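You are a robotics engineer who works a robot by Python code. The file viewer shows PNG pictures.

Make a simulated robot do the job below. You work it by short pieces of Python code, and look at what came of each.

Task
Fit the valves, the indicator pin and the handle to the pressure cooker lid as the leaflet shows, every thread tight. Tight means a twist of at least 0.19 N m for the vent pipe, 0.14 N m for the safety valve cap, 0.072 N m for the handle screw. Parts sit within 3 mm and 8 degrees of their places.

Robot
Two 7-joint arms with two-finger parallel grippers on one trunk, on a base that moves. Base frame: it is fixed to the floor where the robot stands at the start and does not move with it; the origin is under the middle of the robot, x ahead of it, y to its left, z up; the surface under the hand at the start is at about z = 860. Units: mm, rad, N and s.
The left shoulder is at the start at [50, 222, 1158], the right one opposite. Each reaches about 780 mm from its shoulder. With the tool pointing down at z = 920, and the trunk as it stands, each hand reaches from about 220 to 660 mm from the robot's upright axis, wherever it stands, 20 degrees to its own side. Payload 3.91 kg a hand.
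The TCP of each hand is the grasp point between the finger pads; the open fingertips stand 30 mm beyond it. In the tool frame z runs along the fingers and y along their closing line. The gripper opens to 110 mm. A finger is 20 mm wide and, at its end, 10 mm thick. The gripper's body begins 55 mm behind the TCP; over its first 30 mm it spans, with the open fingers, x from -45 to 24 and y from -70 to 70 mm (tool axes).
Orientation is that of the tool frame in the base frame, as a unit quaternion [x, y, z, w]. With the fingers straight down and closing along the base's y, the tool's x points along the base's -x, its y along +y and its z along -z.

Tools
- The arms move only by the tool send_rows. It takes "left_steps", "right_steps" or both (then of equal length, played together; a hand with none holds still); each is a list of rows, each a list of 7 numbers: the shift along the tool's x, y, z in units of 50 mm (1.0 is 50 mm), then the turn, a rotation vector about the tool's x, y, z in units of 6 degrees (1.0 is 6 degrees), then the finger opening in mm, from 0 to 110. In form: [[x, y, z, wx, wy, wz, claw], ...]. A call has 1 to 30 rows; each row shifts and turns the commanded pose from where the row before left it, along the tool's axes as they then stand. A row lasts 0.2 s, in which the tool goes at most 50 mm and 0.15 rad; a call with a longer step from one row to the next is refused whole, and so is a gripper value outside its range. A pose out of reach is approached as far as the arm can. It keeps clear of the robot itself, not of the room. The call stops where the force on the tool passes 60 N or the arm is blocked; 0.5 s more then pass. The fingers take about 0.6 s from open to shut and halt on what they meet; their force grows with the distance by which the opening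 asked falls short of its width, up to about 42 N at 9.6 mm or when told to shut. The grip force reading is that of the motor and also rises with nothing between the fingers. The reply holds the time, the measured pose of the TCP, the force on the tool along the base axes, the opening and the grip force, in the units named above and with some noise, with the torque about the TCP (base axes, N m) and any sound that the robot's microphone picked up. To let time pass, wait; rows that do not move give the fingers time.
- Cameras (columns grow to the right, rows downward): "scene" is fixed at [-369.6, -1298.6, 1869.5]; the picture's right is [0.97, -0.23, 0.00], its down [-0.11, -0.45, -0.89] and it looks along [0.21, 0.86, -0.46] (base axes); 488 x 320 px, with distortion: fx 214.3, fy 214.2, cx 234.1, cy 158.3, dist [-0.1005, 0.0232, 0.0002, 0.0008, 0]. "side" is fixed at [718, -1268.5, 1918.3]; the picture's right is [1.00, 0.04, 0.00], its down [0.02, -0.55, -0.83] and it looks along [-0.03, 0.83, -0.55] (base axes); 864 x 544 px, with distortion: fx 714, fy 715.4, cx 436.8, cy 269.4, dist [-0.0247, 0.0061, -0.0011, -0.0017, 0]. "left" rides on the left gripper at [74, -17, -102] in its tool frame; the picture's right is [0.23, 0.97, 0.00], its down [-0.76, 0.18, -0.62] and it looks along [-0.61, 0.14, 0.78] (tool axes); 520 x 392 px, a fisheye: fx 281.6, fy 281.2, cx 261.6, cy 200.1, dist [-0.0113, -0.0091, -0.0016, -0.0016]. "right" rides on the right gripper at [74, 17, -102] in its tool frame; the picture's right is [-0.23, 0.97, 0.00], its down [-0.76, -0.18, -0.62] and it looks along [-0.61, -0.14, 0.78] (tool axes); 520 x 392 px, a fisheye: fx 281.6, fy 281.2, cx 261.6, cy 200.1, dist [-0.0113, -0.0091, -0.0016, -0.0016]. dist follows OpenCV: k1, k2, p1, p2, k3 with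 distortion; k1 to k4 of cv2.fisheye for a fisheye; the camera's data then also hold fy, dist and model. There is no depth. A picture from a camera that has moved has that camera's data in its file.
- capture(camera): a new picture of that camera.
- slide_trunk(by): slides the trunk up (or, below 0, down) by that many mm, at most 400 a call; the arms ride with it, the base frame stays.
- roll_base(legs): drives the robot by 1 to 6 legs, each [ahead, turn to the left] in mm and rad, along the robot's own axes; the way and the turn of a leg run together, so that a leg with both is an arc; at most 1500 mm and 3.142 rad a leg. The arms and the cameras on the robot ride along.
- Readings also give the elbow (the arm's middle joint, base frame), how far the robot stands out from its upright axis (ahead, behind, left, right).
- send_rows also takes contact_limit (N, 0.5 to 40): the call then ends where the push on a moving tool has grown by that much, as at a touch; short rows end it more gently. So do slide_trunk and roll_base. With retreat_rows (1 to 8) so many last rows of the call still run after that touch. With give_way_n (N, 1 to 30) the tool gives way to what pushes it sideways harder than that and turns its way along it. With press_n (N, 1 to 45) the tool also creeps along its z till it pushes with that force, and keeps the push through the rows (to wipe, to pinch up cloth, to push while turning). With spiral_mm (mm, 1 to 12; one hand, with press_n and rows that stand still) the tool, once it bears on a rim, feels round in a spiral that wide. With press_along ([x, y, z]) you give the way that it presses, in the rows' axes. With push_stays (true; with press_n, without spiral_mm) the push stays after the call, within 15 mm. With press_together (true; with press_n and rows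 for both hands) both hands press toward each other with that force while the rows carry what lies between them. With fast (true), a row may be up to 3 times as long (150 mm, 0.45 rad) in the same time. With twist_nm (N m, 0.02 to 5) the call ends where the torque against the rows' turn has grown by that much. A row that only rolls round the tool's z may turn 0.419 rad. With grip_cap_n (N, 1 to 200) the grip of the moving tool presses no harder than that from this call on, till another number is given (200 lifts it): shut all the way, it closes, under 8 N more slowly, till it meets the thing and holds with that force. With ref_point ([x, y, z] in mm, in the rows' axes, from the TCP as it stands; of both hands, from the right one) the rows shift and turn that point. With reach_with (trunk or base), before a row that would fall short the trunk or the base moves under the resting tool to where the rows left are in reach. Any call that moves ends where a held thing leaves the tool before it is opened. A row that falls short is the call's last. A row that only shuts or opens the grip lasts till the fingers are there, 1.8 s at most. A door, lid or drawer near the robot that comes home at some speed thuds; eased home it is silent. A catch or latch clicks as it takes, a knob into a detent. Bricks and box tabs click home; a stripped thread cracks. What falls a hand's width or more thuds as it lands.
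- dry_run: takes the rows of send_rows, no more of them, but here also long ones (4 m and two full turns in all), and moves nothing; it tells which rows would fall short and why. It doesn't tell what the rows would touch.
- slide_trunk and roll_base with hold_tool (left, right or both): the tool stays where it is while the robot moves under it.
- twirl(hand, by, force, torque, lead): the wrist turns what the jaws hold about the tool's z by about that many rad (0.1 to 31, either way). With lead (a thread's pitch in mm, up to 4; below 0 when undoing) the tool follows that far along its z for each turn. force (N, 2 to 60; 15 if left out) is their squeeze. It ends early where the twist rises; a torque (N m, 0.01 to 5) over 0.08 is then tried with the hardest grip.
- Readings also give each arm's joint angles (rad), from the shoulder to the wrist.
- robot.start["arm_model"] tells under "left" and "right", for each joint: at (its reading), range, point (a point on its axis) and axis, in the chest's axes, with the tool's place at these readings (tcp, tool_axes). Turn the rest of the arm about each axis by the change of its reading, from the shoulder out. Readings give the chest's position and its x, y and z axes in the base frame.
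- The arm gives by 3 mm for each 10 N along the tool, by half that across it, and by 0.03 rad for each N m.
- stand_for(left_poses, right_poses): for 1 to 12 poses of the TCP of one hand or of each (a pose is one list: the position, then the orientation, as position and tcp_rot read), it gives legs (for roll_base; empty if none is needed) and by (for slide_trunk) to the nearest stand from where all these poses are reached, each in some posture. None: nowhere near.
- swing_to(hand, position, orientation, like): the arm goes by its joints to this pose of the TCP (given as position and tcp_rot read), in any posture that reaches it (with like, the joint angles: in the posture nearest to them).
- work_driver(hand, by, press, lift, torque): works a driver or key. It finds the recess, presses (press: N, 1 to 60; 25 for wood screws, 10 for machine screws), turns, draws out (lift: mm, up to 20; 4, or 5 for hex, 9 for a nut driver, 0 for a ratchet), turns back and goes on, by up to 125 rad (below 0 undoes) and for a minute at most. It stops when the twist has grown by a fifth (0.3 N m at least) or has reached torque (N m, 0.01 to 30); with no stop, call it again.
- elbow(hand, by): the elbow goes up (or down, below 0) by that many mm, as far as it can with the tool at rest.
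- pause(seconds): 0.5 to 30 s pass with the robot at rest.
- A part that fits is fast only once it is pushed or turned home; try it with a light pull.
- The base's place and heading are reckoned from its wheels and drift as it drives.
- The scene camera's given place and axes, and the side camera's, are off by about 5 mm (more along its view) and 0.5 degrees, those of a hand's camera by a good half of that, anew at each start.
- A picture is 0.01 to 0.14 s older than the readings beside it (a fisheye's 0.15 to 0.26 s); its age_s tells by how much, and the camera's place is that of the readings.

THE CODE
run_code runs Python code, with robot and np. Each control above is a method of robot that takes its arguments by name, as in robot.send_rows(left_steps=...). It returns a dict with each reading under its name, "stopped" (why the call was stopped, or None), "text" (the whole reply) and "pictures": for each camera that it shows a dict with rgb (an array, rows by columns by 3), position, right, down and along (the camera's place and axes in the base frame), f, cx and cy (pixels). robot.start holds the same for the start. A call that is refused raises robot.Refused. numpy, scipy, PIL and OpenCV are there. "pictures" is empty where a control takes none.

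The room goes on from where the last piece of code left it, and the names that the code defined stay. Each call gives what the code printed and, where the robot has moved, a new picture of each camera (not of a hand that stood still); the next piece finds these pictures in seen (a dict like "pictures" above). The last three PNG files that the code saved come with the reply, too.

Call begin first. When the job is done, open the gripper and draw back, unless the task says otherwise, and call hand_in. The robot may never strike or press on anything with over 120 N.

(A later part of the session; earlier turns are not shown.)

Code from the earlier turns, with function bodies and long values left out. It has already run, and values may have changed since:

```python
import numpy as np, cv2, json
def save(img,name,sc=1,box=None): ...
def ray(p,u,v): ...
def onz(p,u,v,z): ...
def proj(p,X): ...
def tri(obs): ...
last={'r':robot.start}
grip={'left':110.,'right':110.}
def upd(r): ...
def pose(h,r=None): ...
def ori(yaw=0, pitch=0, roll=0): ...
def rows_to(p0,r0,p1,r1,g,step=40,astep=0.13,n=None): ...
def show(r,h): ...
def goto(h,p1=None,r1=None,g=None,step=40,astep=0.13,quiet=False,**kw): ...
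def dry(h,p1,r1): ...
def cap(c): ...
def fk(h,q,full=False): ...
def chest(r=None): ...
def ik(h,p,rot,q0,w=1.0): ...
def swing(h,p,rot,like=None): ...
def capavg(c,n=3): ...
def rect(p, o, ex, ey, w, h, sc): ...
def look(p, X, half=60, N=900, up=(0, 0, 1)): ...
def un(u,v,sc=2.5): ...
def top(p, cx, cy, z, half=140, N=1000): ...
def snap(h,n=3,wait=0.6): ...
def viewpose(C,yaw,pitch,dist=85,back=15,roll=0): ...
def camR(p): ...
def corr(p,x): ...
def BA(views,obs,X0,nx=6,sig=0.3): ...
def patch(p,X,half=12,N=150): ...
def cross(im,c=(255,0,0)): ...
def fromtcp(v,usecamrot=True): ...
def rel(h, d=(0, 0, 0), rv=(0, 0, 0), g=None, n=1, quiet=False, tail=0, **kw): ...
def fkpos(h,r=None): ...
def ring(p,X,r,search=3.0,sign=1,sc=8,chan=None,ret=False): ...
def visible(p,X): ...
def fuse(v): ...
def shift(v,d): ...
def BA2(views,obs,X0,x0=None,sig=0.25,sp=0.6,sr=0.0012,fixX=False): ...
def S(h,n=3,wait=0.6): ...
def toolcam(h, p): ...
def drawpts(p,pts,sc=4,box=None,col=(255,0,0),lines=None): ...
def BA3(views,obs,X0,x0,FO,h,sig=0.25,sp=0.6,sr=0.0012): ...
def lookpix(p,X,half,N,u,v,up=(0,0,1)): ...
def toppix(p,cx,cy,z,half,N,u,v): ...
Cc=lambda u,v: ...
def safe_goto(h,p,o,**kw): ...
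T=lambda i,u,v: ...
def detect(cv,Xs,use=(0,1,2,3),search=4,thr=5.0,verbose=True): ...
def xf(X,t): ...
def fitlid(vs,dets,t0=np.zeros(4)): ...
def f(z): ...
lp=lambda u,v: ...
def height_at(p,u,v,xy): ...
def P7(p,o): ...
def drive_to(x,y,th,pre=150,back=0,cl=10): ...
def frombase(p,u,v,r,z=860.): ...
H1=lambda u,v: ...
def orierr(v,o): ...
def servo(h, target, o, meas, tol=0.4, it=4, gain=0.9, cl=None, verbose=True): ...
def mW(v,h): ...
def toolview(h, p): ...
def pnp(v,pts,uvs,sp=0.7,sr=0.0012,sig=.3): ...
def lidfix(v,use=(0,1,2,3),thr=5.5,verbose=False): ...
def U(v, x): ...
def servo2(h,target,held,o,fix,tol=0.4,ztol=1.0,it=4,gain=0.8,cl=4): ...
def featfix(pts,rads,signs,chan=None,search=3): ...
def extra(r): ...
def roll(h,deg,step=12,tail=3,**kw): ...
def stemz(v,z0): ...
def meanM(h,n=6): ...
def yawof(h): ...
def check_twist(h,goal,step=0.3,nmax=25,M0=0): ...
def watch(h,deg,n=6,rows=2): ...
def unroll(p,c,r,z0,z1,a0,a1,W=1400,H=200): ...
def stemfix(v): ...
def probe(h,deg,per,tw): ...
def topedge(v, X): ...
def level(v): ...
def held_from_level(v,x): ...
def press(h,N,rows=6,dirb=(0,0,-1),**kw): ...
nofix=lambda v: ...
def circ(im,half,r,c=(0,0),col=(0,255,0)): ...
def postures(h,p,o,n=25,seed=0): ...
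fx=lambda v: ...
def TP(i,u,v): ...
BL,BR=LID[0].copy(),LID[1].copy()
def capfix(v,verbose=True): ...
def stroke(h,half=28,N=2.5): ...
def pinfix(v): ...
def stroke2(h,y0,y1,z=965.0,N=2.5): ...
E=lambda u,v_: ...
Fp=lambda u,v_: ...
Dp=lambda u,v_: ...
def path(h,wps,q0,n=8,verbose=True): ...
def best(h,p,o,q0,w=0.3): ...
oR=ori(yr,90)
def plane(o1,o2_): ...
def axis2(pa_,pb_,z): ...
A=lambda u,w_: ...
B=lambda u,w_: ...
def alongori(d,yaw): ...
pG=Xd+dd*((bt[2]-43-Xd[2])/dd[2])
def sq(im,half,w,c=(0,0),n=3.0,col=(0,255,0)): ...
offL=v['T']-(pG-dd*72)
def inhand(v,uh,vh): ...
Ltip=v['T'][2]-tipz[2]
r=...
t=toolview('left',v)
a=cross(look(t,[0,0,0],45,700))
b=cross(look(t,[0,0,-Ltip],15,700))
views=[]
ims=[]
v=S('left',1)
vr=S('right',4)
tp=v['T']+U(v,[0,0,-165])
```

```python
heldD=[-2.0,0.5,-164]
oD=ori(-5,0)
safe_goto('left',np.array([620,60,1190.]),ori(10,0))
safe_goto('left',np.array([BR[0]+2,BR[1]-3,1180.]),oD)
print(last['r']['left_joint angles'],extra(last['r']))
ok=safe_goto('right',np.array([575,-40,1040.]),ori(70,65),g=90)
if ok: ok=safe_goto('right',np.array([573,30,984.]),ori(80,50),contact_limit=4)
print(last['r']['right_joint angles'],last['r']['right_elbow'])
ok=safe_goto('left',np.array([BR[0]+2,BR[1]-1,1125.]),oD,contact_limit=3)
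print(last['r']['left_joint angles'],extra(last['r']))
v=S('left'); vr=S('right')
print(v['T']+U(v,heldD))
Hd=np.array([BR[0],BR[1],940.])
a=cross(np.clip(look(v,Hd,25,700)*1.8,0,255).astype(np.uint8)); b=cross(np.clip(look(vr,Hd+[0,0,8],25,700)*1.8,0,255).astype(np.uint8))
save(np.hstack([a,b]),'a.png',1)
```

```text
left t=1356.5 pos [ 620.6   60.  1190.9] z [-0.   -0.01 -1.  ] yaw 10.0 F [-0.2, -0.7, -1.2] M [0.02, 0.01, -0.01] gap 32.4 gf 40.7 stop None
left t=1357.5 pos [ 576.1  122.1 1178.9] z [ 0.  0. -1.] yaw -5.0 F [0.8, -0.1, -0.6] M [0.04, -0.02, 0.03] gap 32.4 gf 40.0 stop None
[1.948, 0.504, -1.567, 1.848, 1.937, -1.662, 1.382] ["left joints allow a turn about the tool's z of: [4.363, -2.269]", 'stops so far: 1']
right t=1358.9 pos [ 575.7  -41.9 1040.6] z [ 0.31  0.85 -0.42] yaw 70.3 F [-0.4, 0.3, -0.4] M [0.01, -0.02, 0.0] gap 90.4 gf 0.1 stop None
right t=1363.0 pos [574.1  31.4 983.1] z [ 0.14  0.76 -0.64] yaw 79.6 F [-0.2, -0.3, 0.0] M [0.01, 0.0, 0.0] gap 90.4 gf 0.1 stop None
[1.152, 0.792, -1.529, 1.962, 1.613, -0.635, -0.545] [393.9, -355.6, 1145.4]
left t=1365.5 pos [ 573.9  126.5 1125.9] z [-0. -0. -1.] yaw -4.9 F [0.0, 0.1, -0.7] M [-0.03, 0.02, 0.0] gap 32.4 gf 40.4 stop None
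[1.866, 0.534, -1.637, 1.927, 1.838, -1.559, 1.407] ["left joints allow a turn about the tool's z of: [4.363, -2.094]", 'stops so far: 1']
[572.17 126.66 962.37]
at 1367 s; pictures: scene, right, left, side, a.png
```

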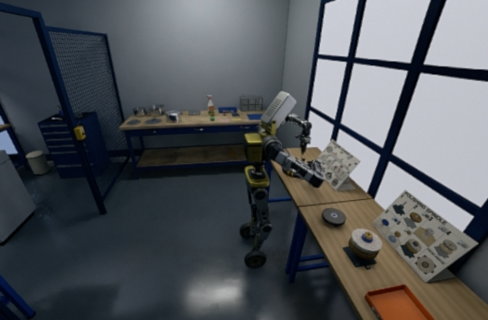

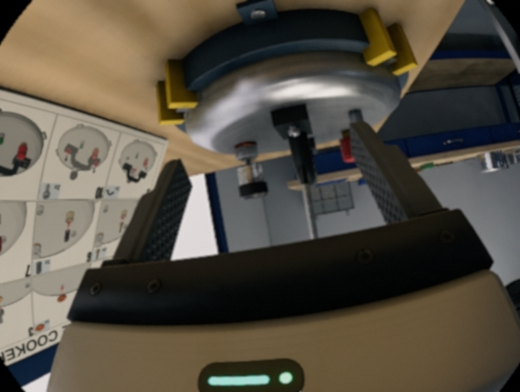

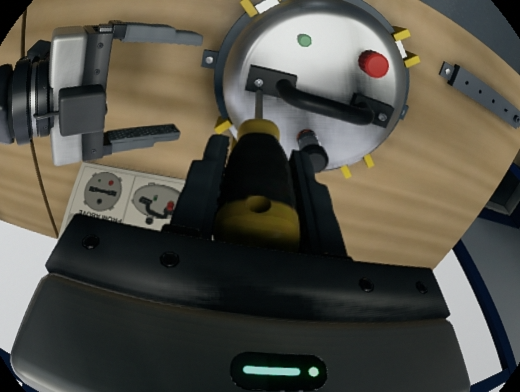

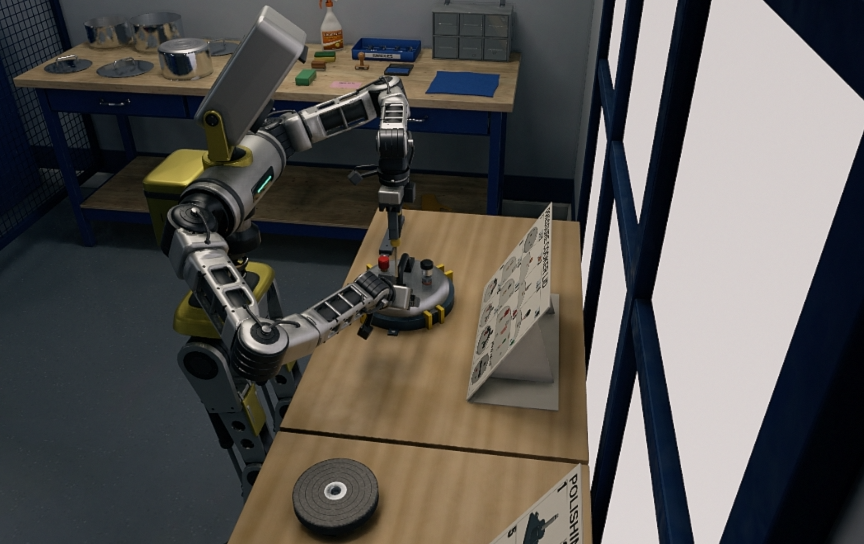

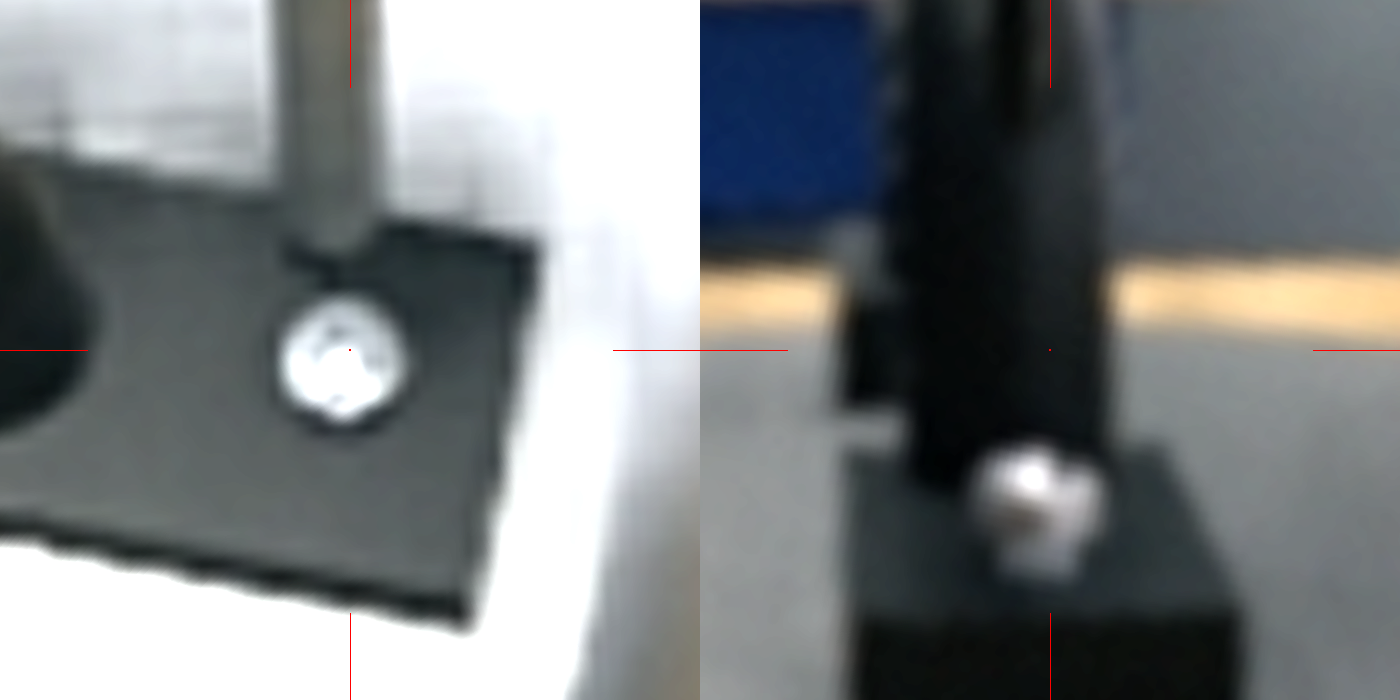

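```python
rel('left',[1.0,-0.6,-15.5],n=6,contact_limit=3)
def peek(Hd,g1=1.3,g2=2.5,half=18):
    v=S('left'); vr=S('right',4)
    print('tip',v['T']+U(v,heldD),'ori',orierr(v,ori(yawof('left'),0)),'F',last['r']['left_mean force'],'gap',last['r']['left_finger_gap'])
    a=cross(np.clip(look(v,Hd,half,700)*g1,0,255).astype(np.uint8)); b=cross(np.clip(255*(look(vr,Hd+[0,0,6],half,700)/255.*g2/1.5)**0.6,0,255).astype(np.uint8))
    save(np.hstack([a,b]),'a.png',1); return v,vr
v,vr=peek(Hd)
```

```text
left t=1368.3 pos [ 575.5  124.8 1109.3] z [-0. -0. -1.] yaw -4.9 F [0.0, 0.4, -0.6] M [0.01, 0.0, 0.0] gap 32.4 gf 40.3 stop None
tip [573.11 125.21 946.61] ori [ 0.24  0.02 -0.  ] F [0.0, -0.11, -0.67] gap 32.4
at 1370 s; pictures: scene, left, side, a.png
```

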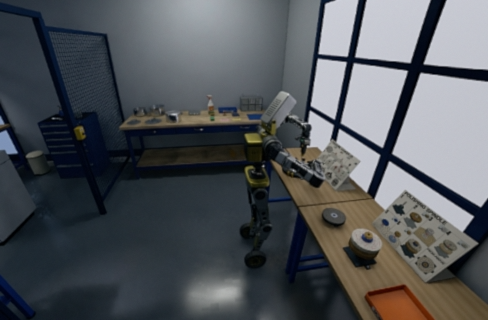

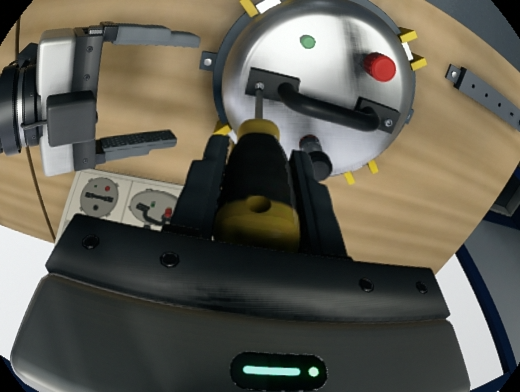

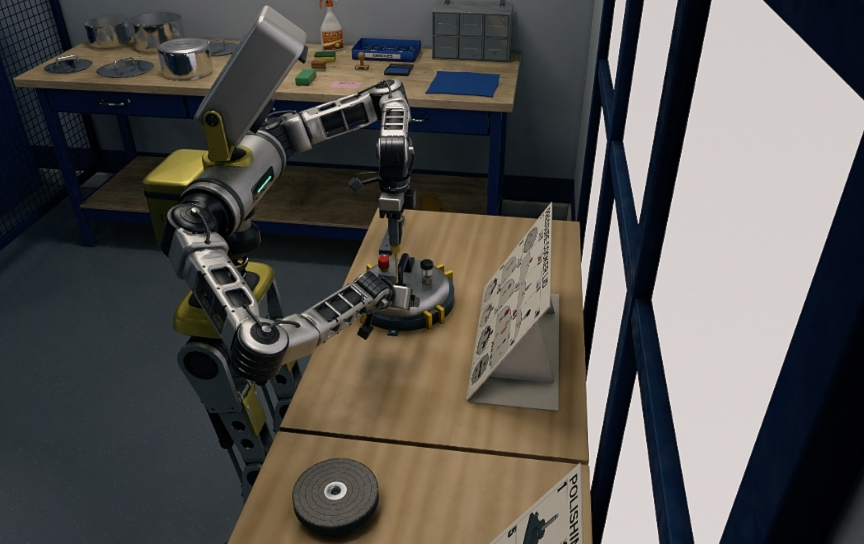

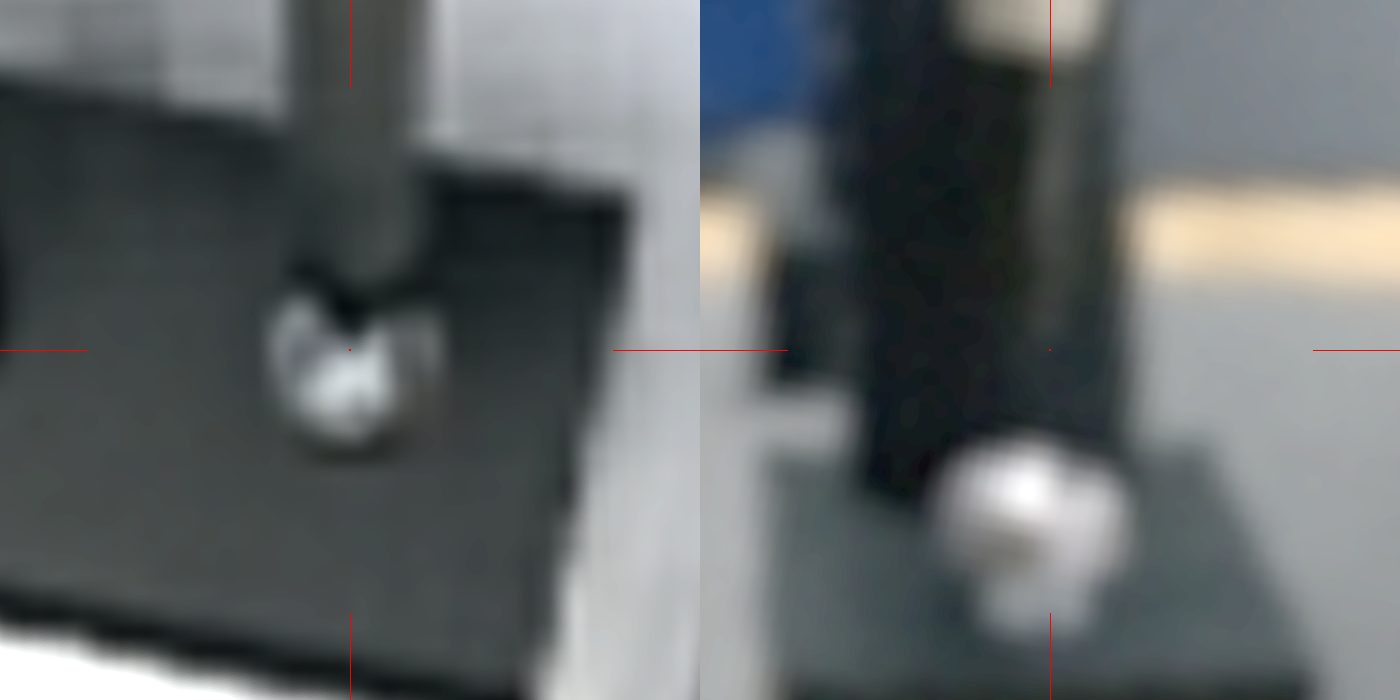

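```python
r=upd(robot.work_driver(hand='left',by=45,press=10,lift=4,torque=0.12)); show(r,'left'); print(extra(r))
v,vr=peek(Hd)
```

```text
left t=1425.6 pos [ 574.3  125.6 1103.4] z [-0.02  0.01 -1.  ] yaw 146.9 F [-0.1, 0.0, -1.6] M [0.01, 0.0, -0.02] gap 32.4 gf 40.1 stop None
['stops so far: 1', 'turned: 12.182']
tip [572.25 126.47 939.42] ori [-0.34 -0.92  0.06] F [-0.05, 0.13, -1.13] gap 32.4
at 1427 s; pictures: scene, left, side, a.png
```

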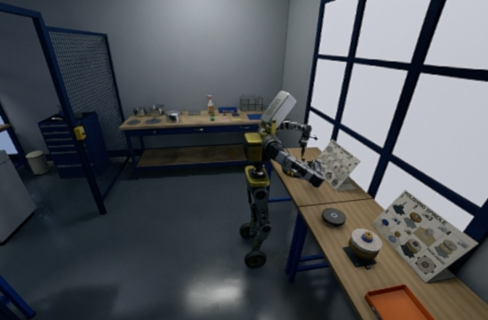

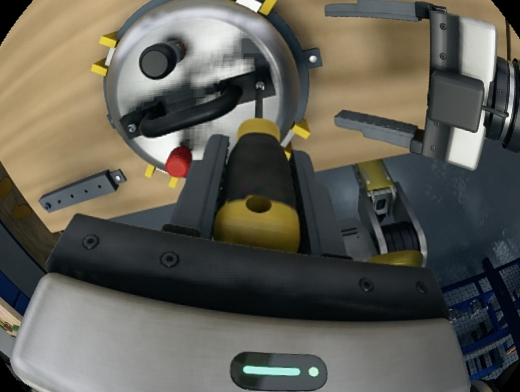

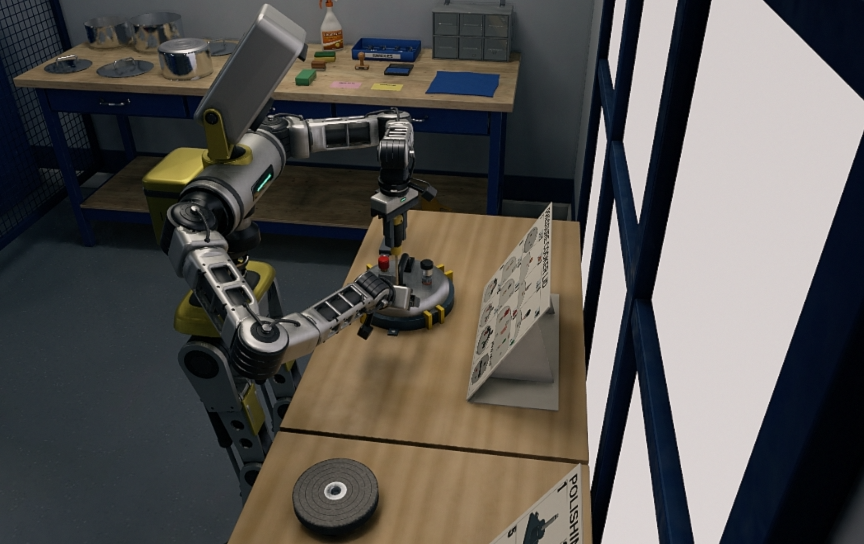

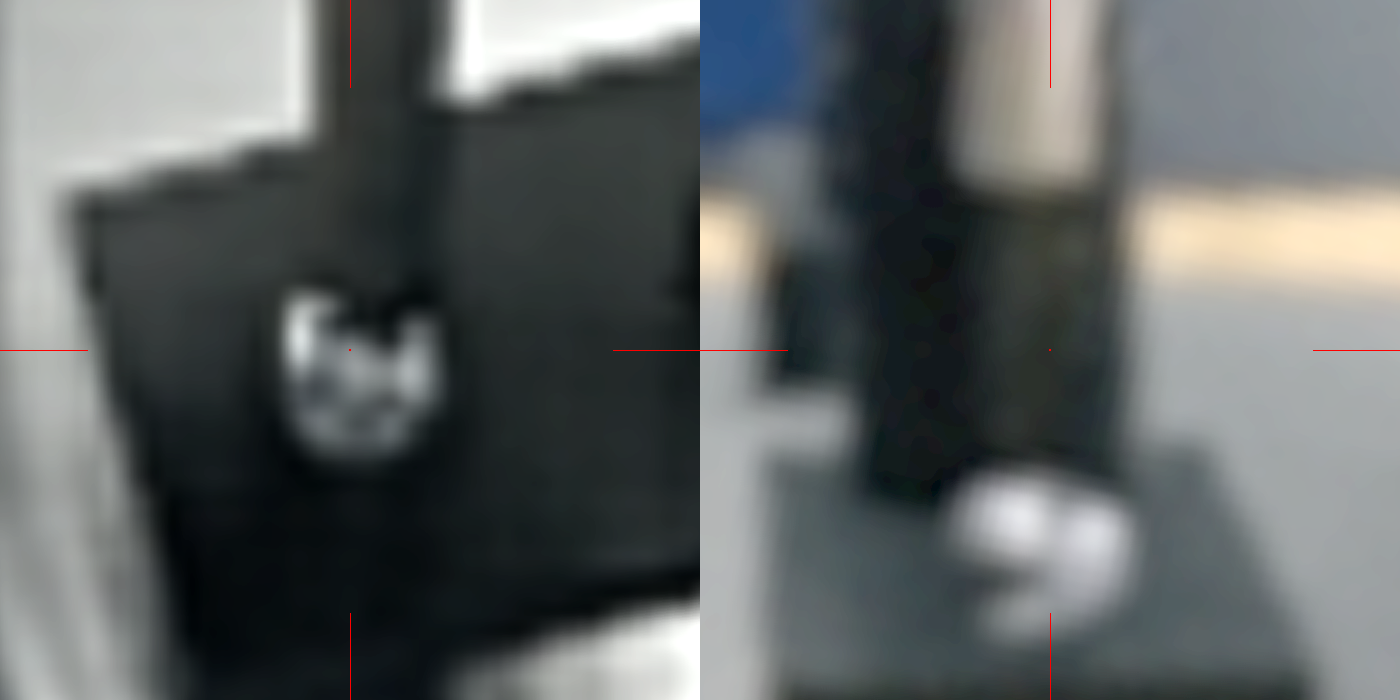

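```python
def reset_over(Pxy,ztip,yaw=-5):
    rel('left',[0,0,8],n=2,contact_limit=3,quiet=True)
    y=yawof('left'); q7=last['r']['left_joint angles'][6]
    dy=(yaw-y+180)%360-180
    if abs(q7+np.radians(dy))>2.6: dy-=np.sign(dy)*360
    if abs(dy)>20:
        n=int(np.ceil(abs(dy)/20)); upd(robot.send_rows(left_steps=[[0,0,0,0,0,-dy/n/6,grip['left']]]*n))
    o_=ori(yaw,0); tgt=np.array([Pxy[0],Pxy[1],ztip])
    v=S('left',1)
    goto('left',pose('left')[0]+(tgt+[0,0,3]-v['T']-o_.apply(np.array(heldD)*[-1,1,-1])),o_,quiet=True,contact_limit=3)
    return servo2('left',tgt,heldD,o_,lambda v:v,tol=0.6,ztol=1.5,it=3,cl=3)
reset_over([573.2,125.2],944.5)
v,vr=peek(Hd)
```

```text
err [-1.74 -1.08 -3.29] ori [-0.15  0.07 -0.25] F [-0.28, 0.08, -0.67]
  err [ 0.55  0.78 -1.33] ori [-0.06  0.07  0.3 ] F [0.3, 0.19, -0.73]
  err [1.22 0.84 1.36] ori [-0.14 -0.03 -0.31] F [0.48, 0.17, -1.13]
  err [-1.3  -0.45  0.82] ori [-0.08  0.01 -0.35] F [-0.3, -0.39, -0.91]
tip [574.48 125.61 943.67] ori [-0.08  0.01  0.06] F [0.03, -0.26, -0.76] gap 32.6
at 1437 s; pictures: scene, left, side, a.png
```

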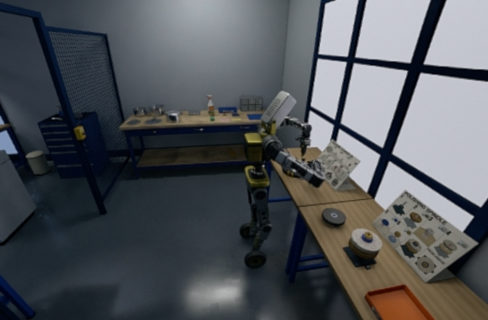

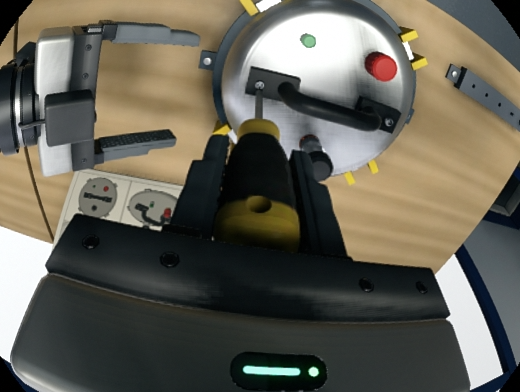

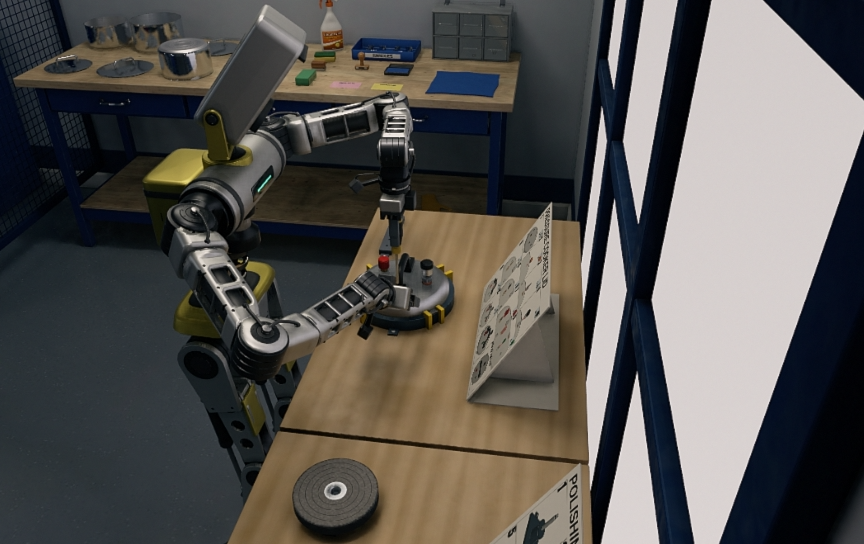

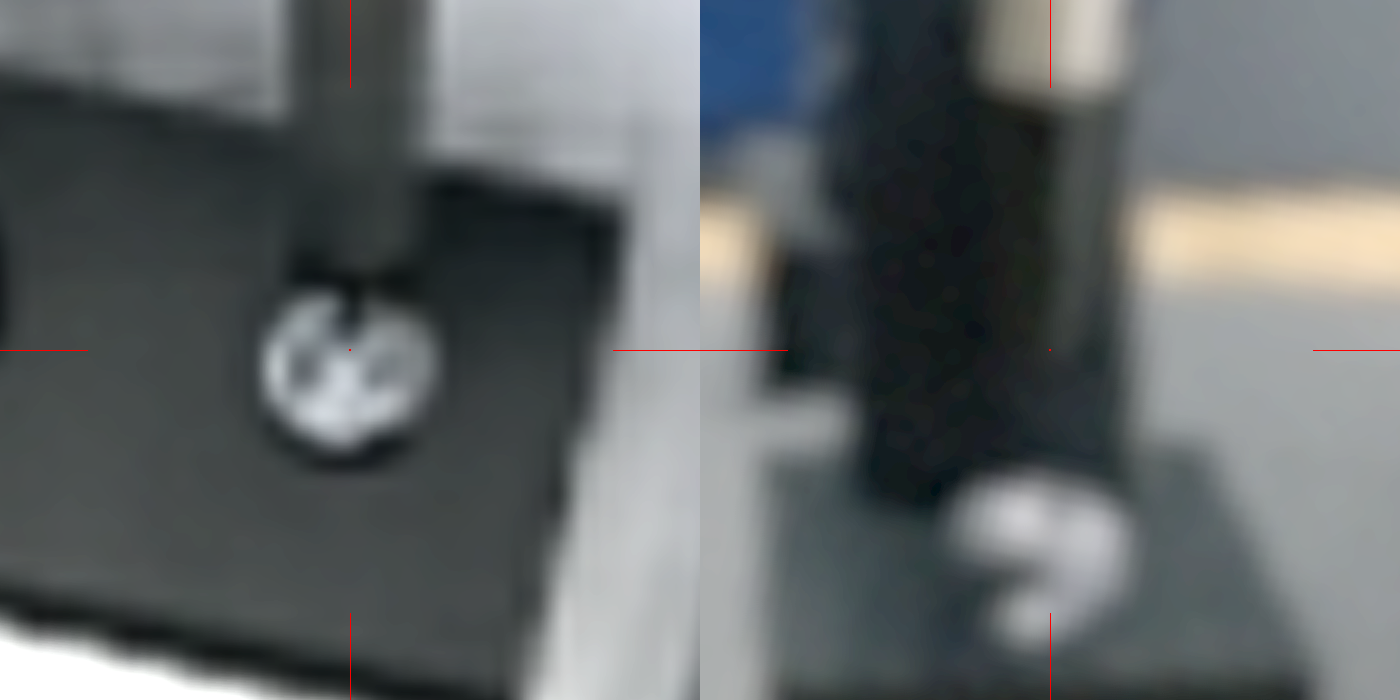

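```python
r=upd(robot.work_driver(hand='left',by=45,press=10,lift=4,torque=0.12)); show(r,'left'); print(extra(r))
v,vr=peek(Hd)
```

```text
left t=1483.3 pos [ 573.5  125.1 1096.3] z [-0.01 -0.01 -1.  ] yaw -116.0 F [0.0, 0.1, 0.6] M [0.0, 0.03, 0.02] gap 32.6 gf 39.9 stop the twist has grown
['stops so far: 1', 'turned: 11.03', 'stopped: the twist has grown']
tip [572.44 125.88 933.09] ori [ 0.6  -0.51 -0.09] F [0.02, 0.04, 0.19] gap 32.6
at 1485 s; pictures: scene, right, left, side, a.png
```

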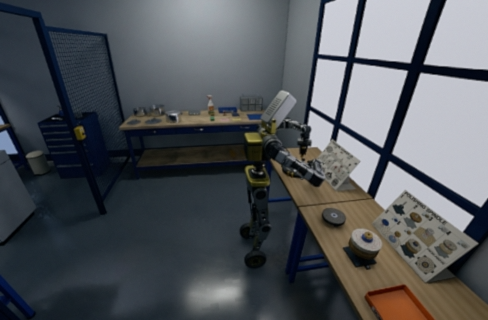

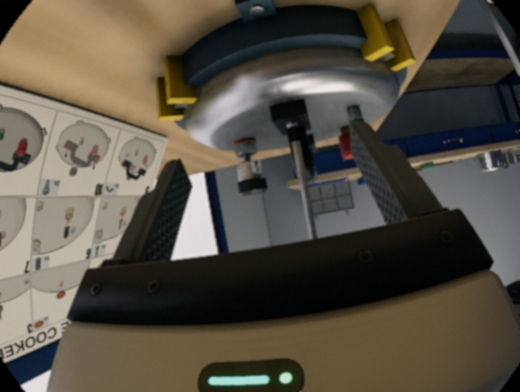

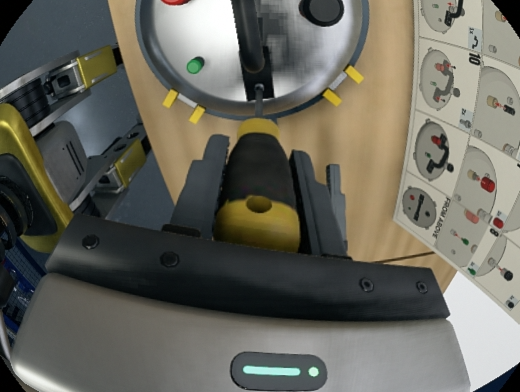

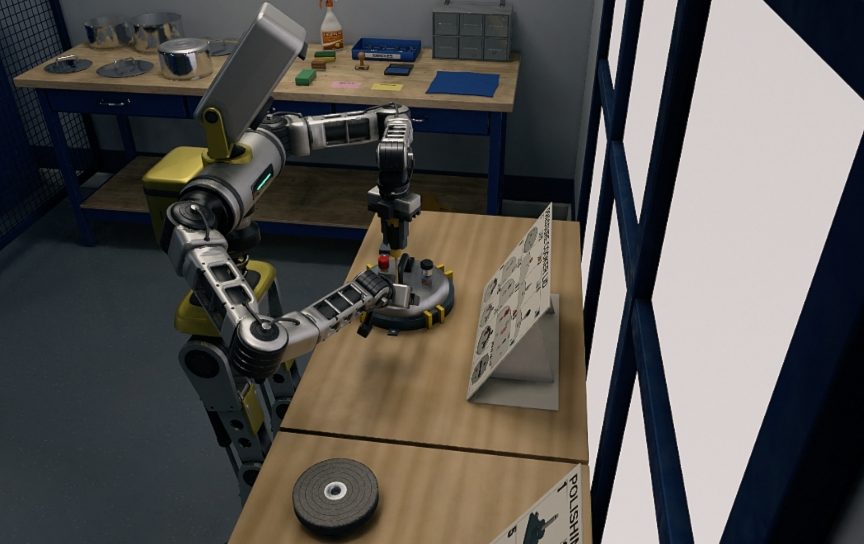

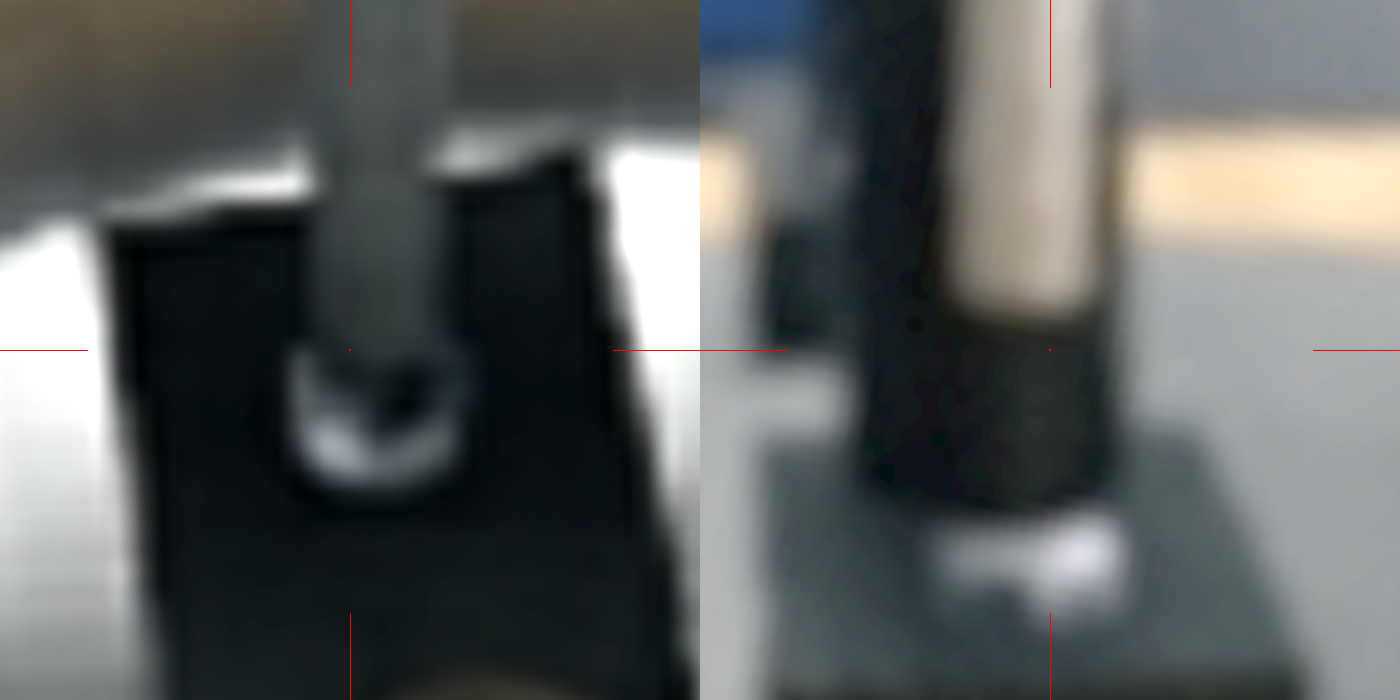

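```python
def tq(h='left',N=10,per=1.0,n=2,calls=10,stop=0.11):
    out=[]; y0=yawof(h)
    for i in range(calls):
        r=upd(robot.send_rows(**{h+'_steps':[[0,0,0,0,0,per/6,grip[h]]]*n},press_n=N))
        m=r[h+'_moment']; ax_=pose(h)[1].apply([0,0,-1]); mz=float(np.dot(m,ax_))
        out.append(mz); print('turned %.1f'%((y0-yawof(h)+180)%360-180),'Mz %.3f'%mz,'F',r[h+'_force'],'z',r[h+'_position'][2],[x for x in extra(r) if 'stops so' not in x and 'joints' not in x])
        if r['stopped'] or (len(out)>=3 and np.mean(out[-3:])>=stop) or mz>0.2: break
    return out
r=press('left',10,8)
M0,F0=meanM('left',4); print(M0,F0)
out=tq()
M1,F1=meanM('left',4); print(M1,F1)
```

```text
left t=1486.3 pos [ 573.4  123.5 1097.4] z [ 0.   -0.01 -1.  ] yaw -116.1 F [-0.6, 0.4, 8.2] M [0.09, 0.11, 0.01] gap 32.6 gf 40.0 stop None
   meanF [-0.53, 0.66, 7.95] []
[0.13 0.11 0.01] [-0.64  0.74  8.35]
turned 1.7 Mz 0.051 F [-0.1, 0.7, 8.0] z 1097.4 []
turned 3.8 Mz 0.041 F [0.1, 0.7, 8.2] z 1095.9 []
turned 5.5 Mz 0.093 F [-1.0, 2.0, 10.7] z 1096.8 []
turned 7.6 Mz 0.144 F [-1.3, 0.4, 8.3] z 1096.8 []
turned 9.5 Mz 0.072 F [-1.3, 0.0, 8.1] z 1096.8 []
turned 11.5 Mz 0.151 F [-1.0, 1.3, 8.1] z 1095.7 []
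[0.17 0.16 0.05] [-1.07  1.12  8.3 ]
at 1495 s; pictures: scene, left, side
```

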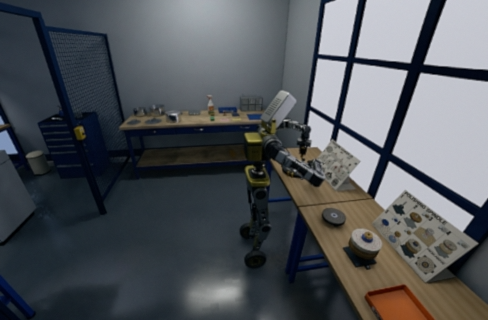

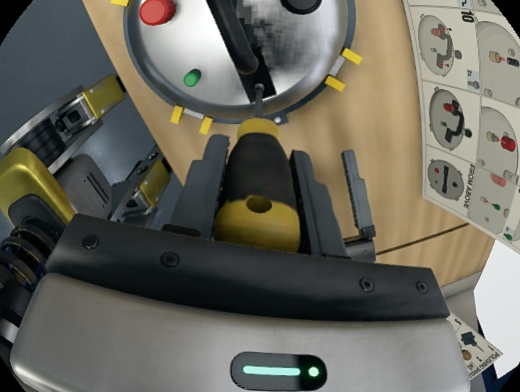

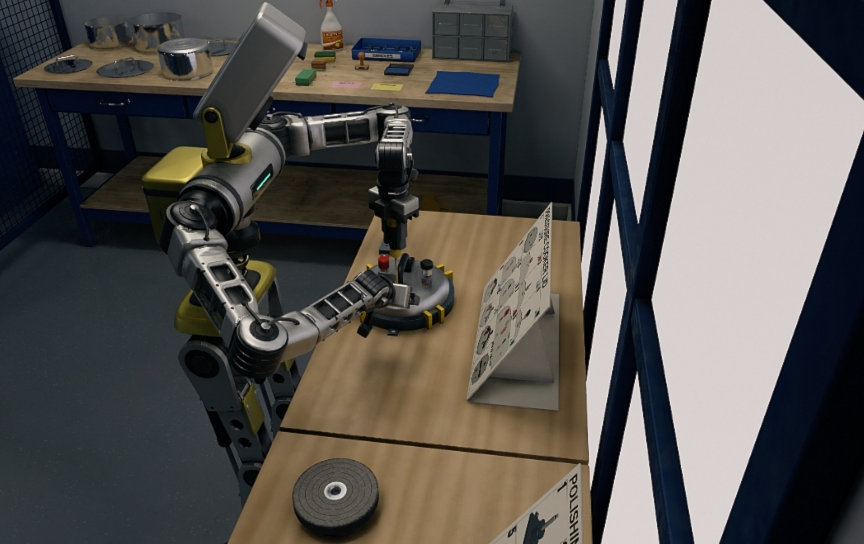

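```python
roll('left',-2,step=2,tail=1)
r=rel('left',[0,0,14],n=5,contact_limit=12); print(extra(r))
vr=S('right',4); b=cross(np.clip(255*(look(vr,Hd+[0,0,0],18,700)/255.*1.6)**0.6,0,255).astype(np.uint8))
r=rel('left',[0,-3,65],n=3)
safe_goto('left',np.array([BL[0]+2,BL[1]+3,1180.]),ori(-95,0))
print(last['r']['left_joint angles'],extra(last['r']),last['r']['left_elbow'])
HdL=np.array([BL[0],BL[1],939.6])
safe_goto('left',np.array([BL[0],BL[1]+1,1130.]),ori(-95,0),contact_limit=3)
v=S('left'); print(v['T']+U(v,heldD),last['r']['left_joint angles'])
a=cross(np.clip(look(v,HdL,18,700)*1.3,0,255).astype(np.uint8))
save(np.hstack([a,b]),'a.png',1)
```

```text
left t=1495.6 pos [ 572.5  125.4 1095.8] z [-0.01 -0.02 -1.  ] yaw -126.4 F [-0.6, 0.3, 8.2] M [0.03, 0.15, -0.04] gap 32.6 gf 40.3 stop None
   meanF None ["left joints allow a turn about the tool's z of: [2.269, -3.665]", 'stops so far: 1']
left t=1497.8 pos [ 572.6  126.6 1102.9] z [-0.   -0.01 -1.  ] yaw -126.3 F [0.6, 0.2, -1.1] M [-0.03, 0.02, 0.0] gap 32.6 gf 40.4 stop None
["left joints allow a turn about the tool's z of: [2.269, -3.665]", 'stops so far: 1']
left t=1500.0 pos [ 572.3  122.3 1167.2] z [-0.   -0.01 -1.  ] yaw -125.8 F [-0.2, 0.1, -0.9] M [0.01, 0.03, 0.01] gap 32.6 gf 40.2 stop None
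left t=1501.6 pos [ 590.4  272.8 1181.6] z [ 0. -0. -1.] yaw -94.9 F [0.7, -0.2, -1.3] M [0.0, -0.03, -0.01] gap 32.6 gf 39.9 stop None
[1.848, 0.974, -1.429, 1.983, 1.871, -1.84, -0.489] ["left joints allow a turn about the tool's z of: [2.443, -3.491]", 'stops so far: 1'] [463.4, 517.6, 1289.8]
left t=1504.2 pos [ 585.6  275.8 1130.8] z [ 0. -0. -1.] yaw -95.1 F [0.0, 0.0, -0.3] M [-0.01, -0.03, 0.03] gap 32.6 gf 39.4 stop None
[586.16 277.11 967.16] [1.74, 1.021, -1.47, 2.065, 1.768, -1.742, -0.487]
at 1505 s; pictures: scene, left, side, a.png
```

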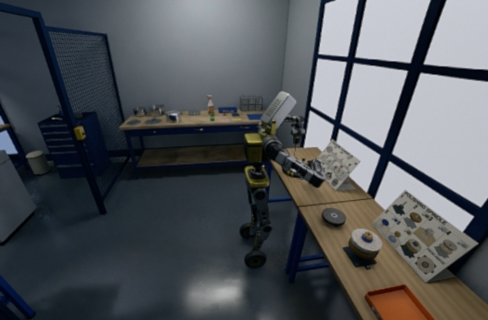

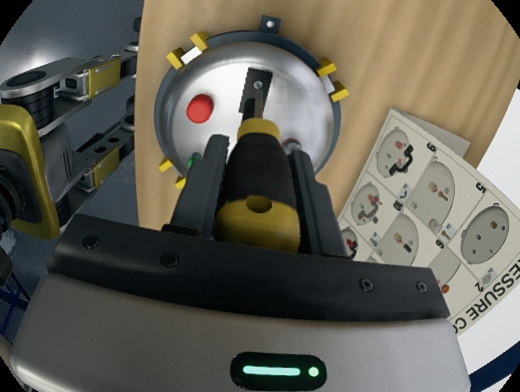

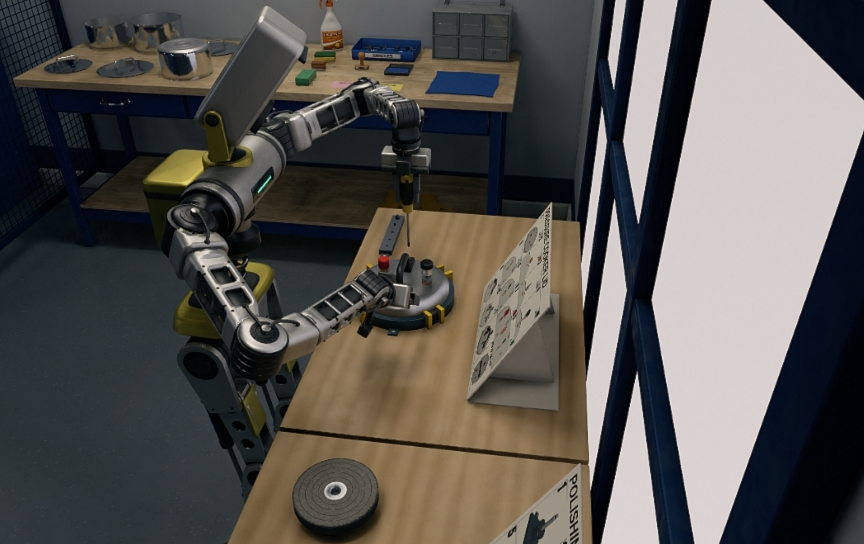

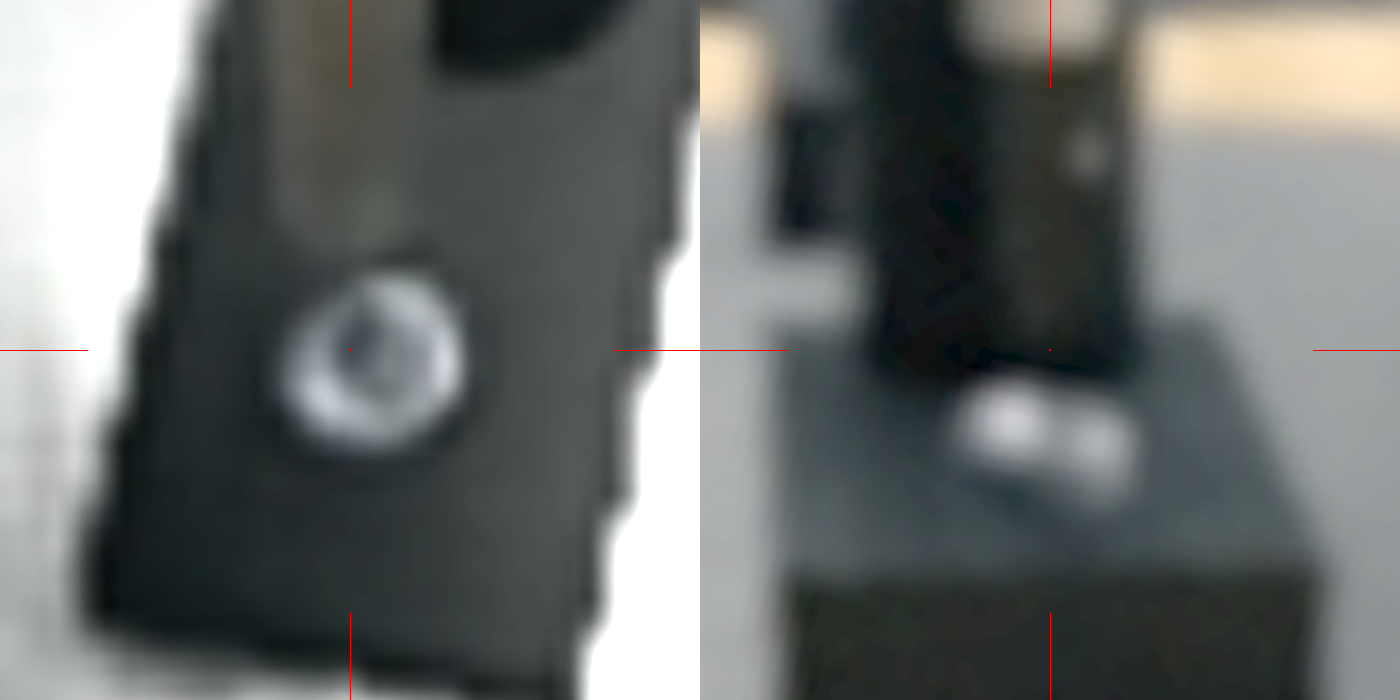

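```python
def headoff(v,Hd_):
    Y,sc=ring(v,Hd_,4.4,sign=-1,search=4); return Y-Hd_,sc
print(headoff(v,HdL))
oD=ori(-5,0)
safe_goto('left',np.array([BL[0]+1,BL[1],1130.]),oD)
v=S('left'); off,sc=headoff(v,HdL); print(off,sc,v['T']+U(v,heldD),last['r']['left_joint angles'],extra(last['r']))
a=cross(np.clip(look(v,HdL,18,700)*1.3,0,255).astype(np.uint8))
d_=HdL+off+[0,0,6.5]-(v['T']+U(v,heldD)); print(d_)
rel('left',d_,n=6,contact_limit=3)
v=S('left'); print(v['T']+U(v,heldD),headoff(v,HdL),orierr(v,oD))
b=cross(np.clip(look(v,HdL,18,700)*1.3,0,255).astype(np.uint8))
save(np.hstack([a,b]),'a.png',1)
```

```text
(array([-1.46,  0.4 ,  0.  ]), np.float64(7.3902627886979))
left t=1507.7 pos [ 586.5  272.3 1130.8] z [-0.01  0.   -1.  ] yaw -5.2 F [0.4, 1.6, -0.9] M [0.01, 0.01, 0.02] gap 32.6 gf 39.5 stop None
[-1.07  0.47  0.  ] 7.275256162198763 [583.12 273.8  967.51] [1.822, 1.009, -1.56, 2.056, 1.799, -1.709, 1.08] ['stops so far: 1']
[  1.9   -0.82 -21.41]
left t=1510.0 pos [ 586.9  272.1 1107.3] z [-0.01  0.   -1.  ] yaw -5.3 F [-0.5, 0.3, -1.0] M [0.0, -0.04, 0.03] gap 32.6 gf 39.5 stop None
[584.71 273.07 943.81] (array([-1.4 , -0.19,  0.  ]), np.float64(5.092482204857457)) [-0.02 -0.38  0.28]
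at 1511 s; pictures: scene, left, side, a.png
```

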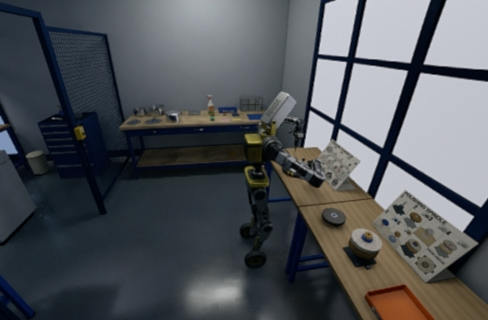

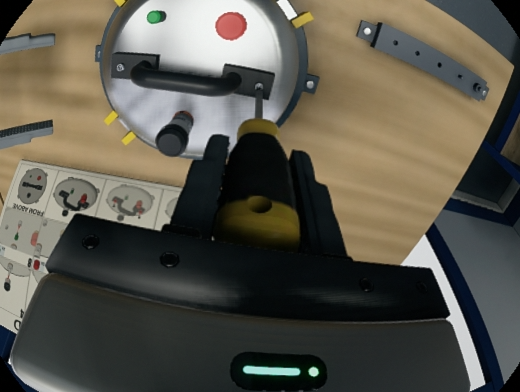

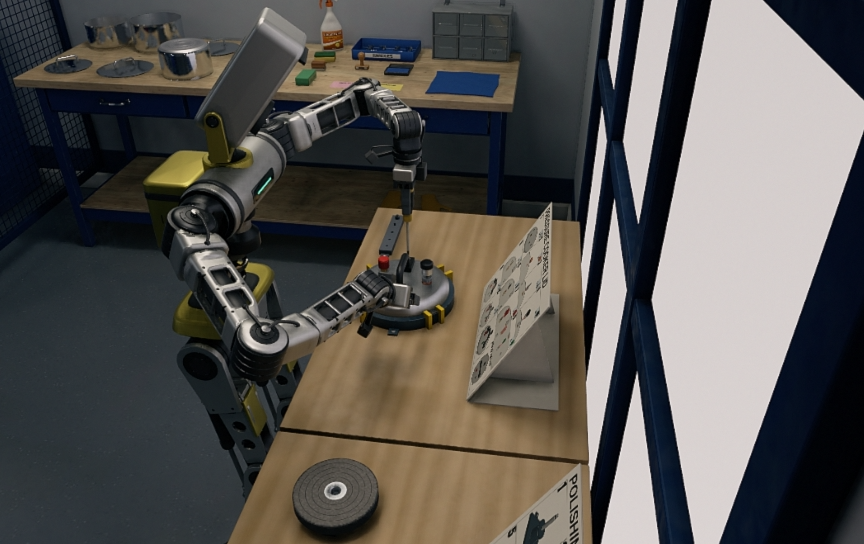

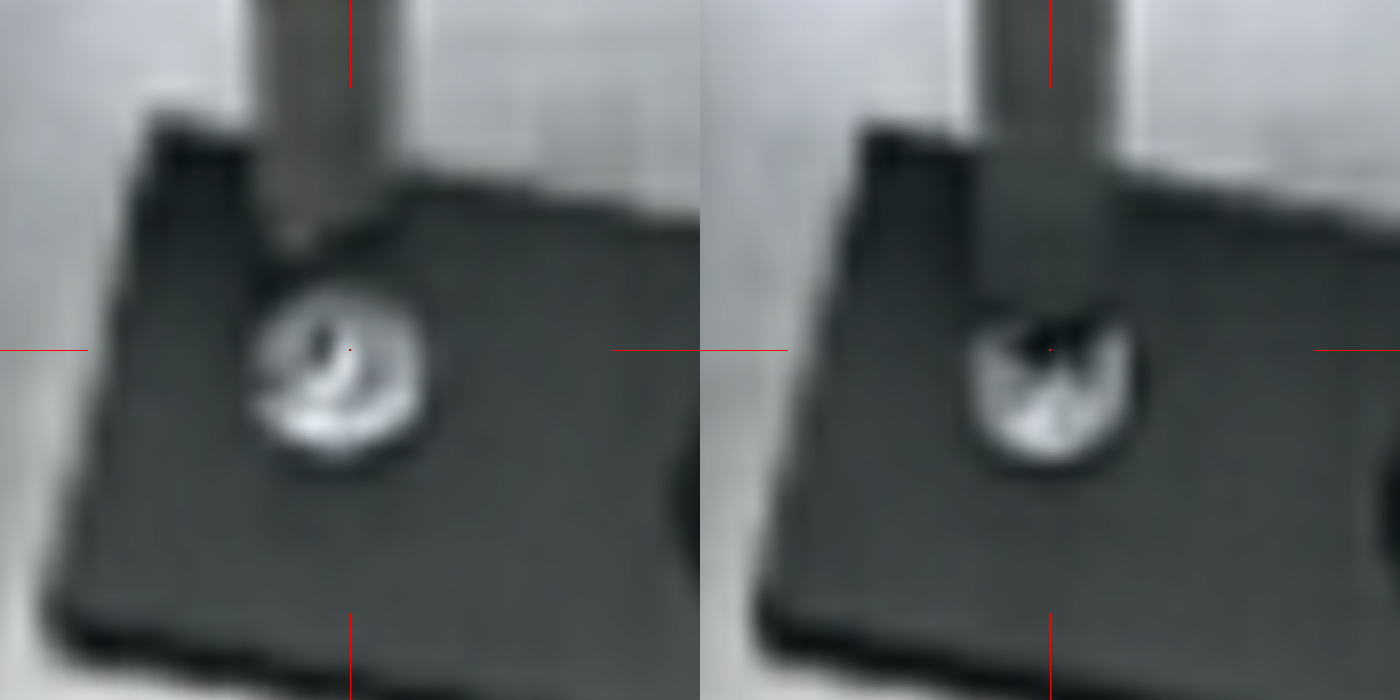

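```python
r=upd(robot.work_driver(hand='left',by=45,press=10,lift=4,torque=0.12)); show(r,'left'); print(extra(r))
v=S('left'); print(v['T']+U(v,heldD),last['r']['left_joint angles'])
save(cross(np.clip(look(v,HdL,18,700)*1.3,0,255).astype(np.uint8)),'a.png',1)
```

```text
left t=1564.8 pos [ 585.6  271.8 1101.5] z [-0.02  0.01 -1.  ] yaw 162.8 F [-0.3, 0.8, -1.4] M [-0.02, -0.01, 0.02] gap 32.6 gf 39.6 stop None
['stops so far: 1', 'turned: 14.451']
[584.58 273.26 938.14] [1.412, 0.969, -1.154, 2.068, 1.644, -1.88, -2.239]
at 1565 s; pictures: scene, left, side, a.png
```

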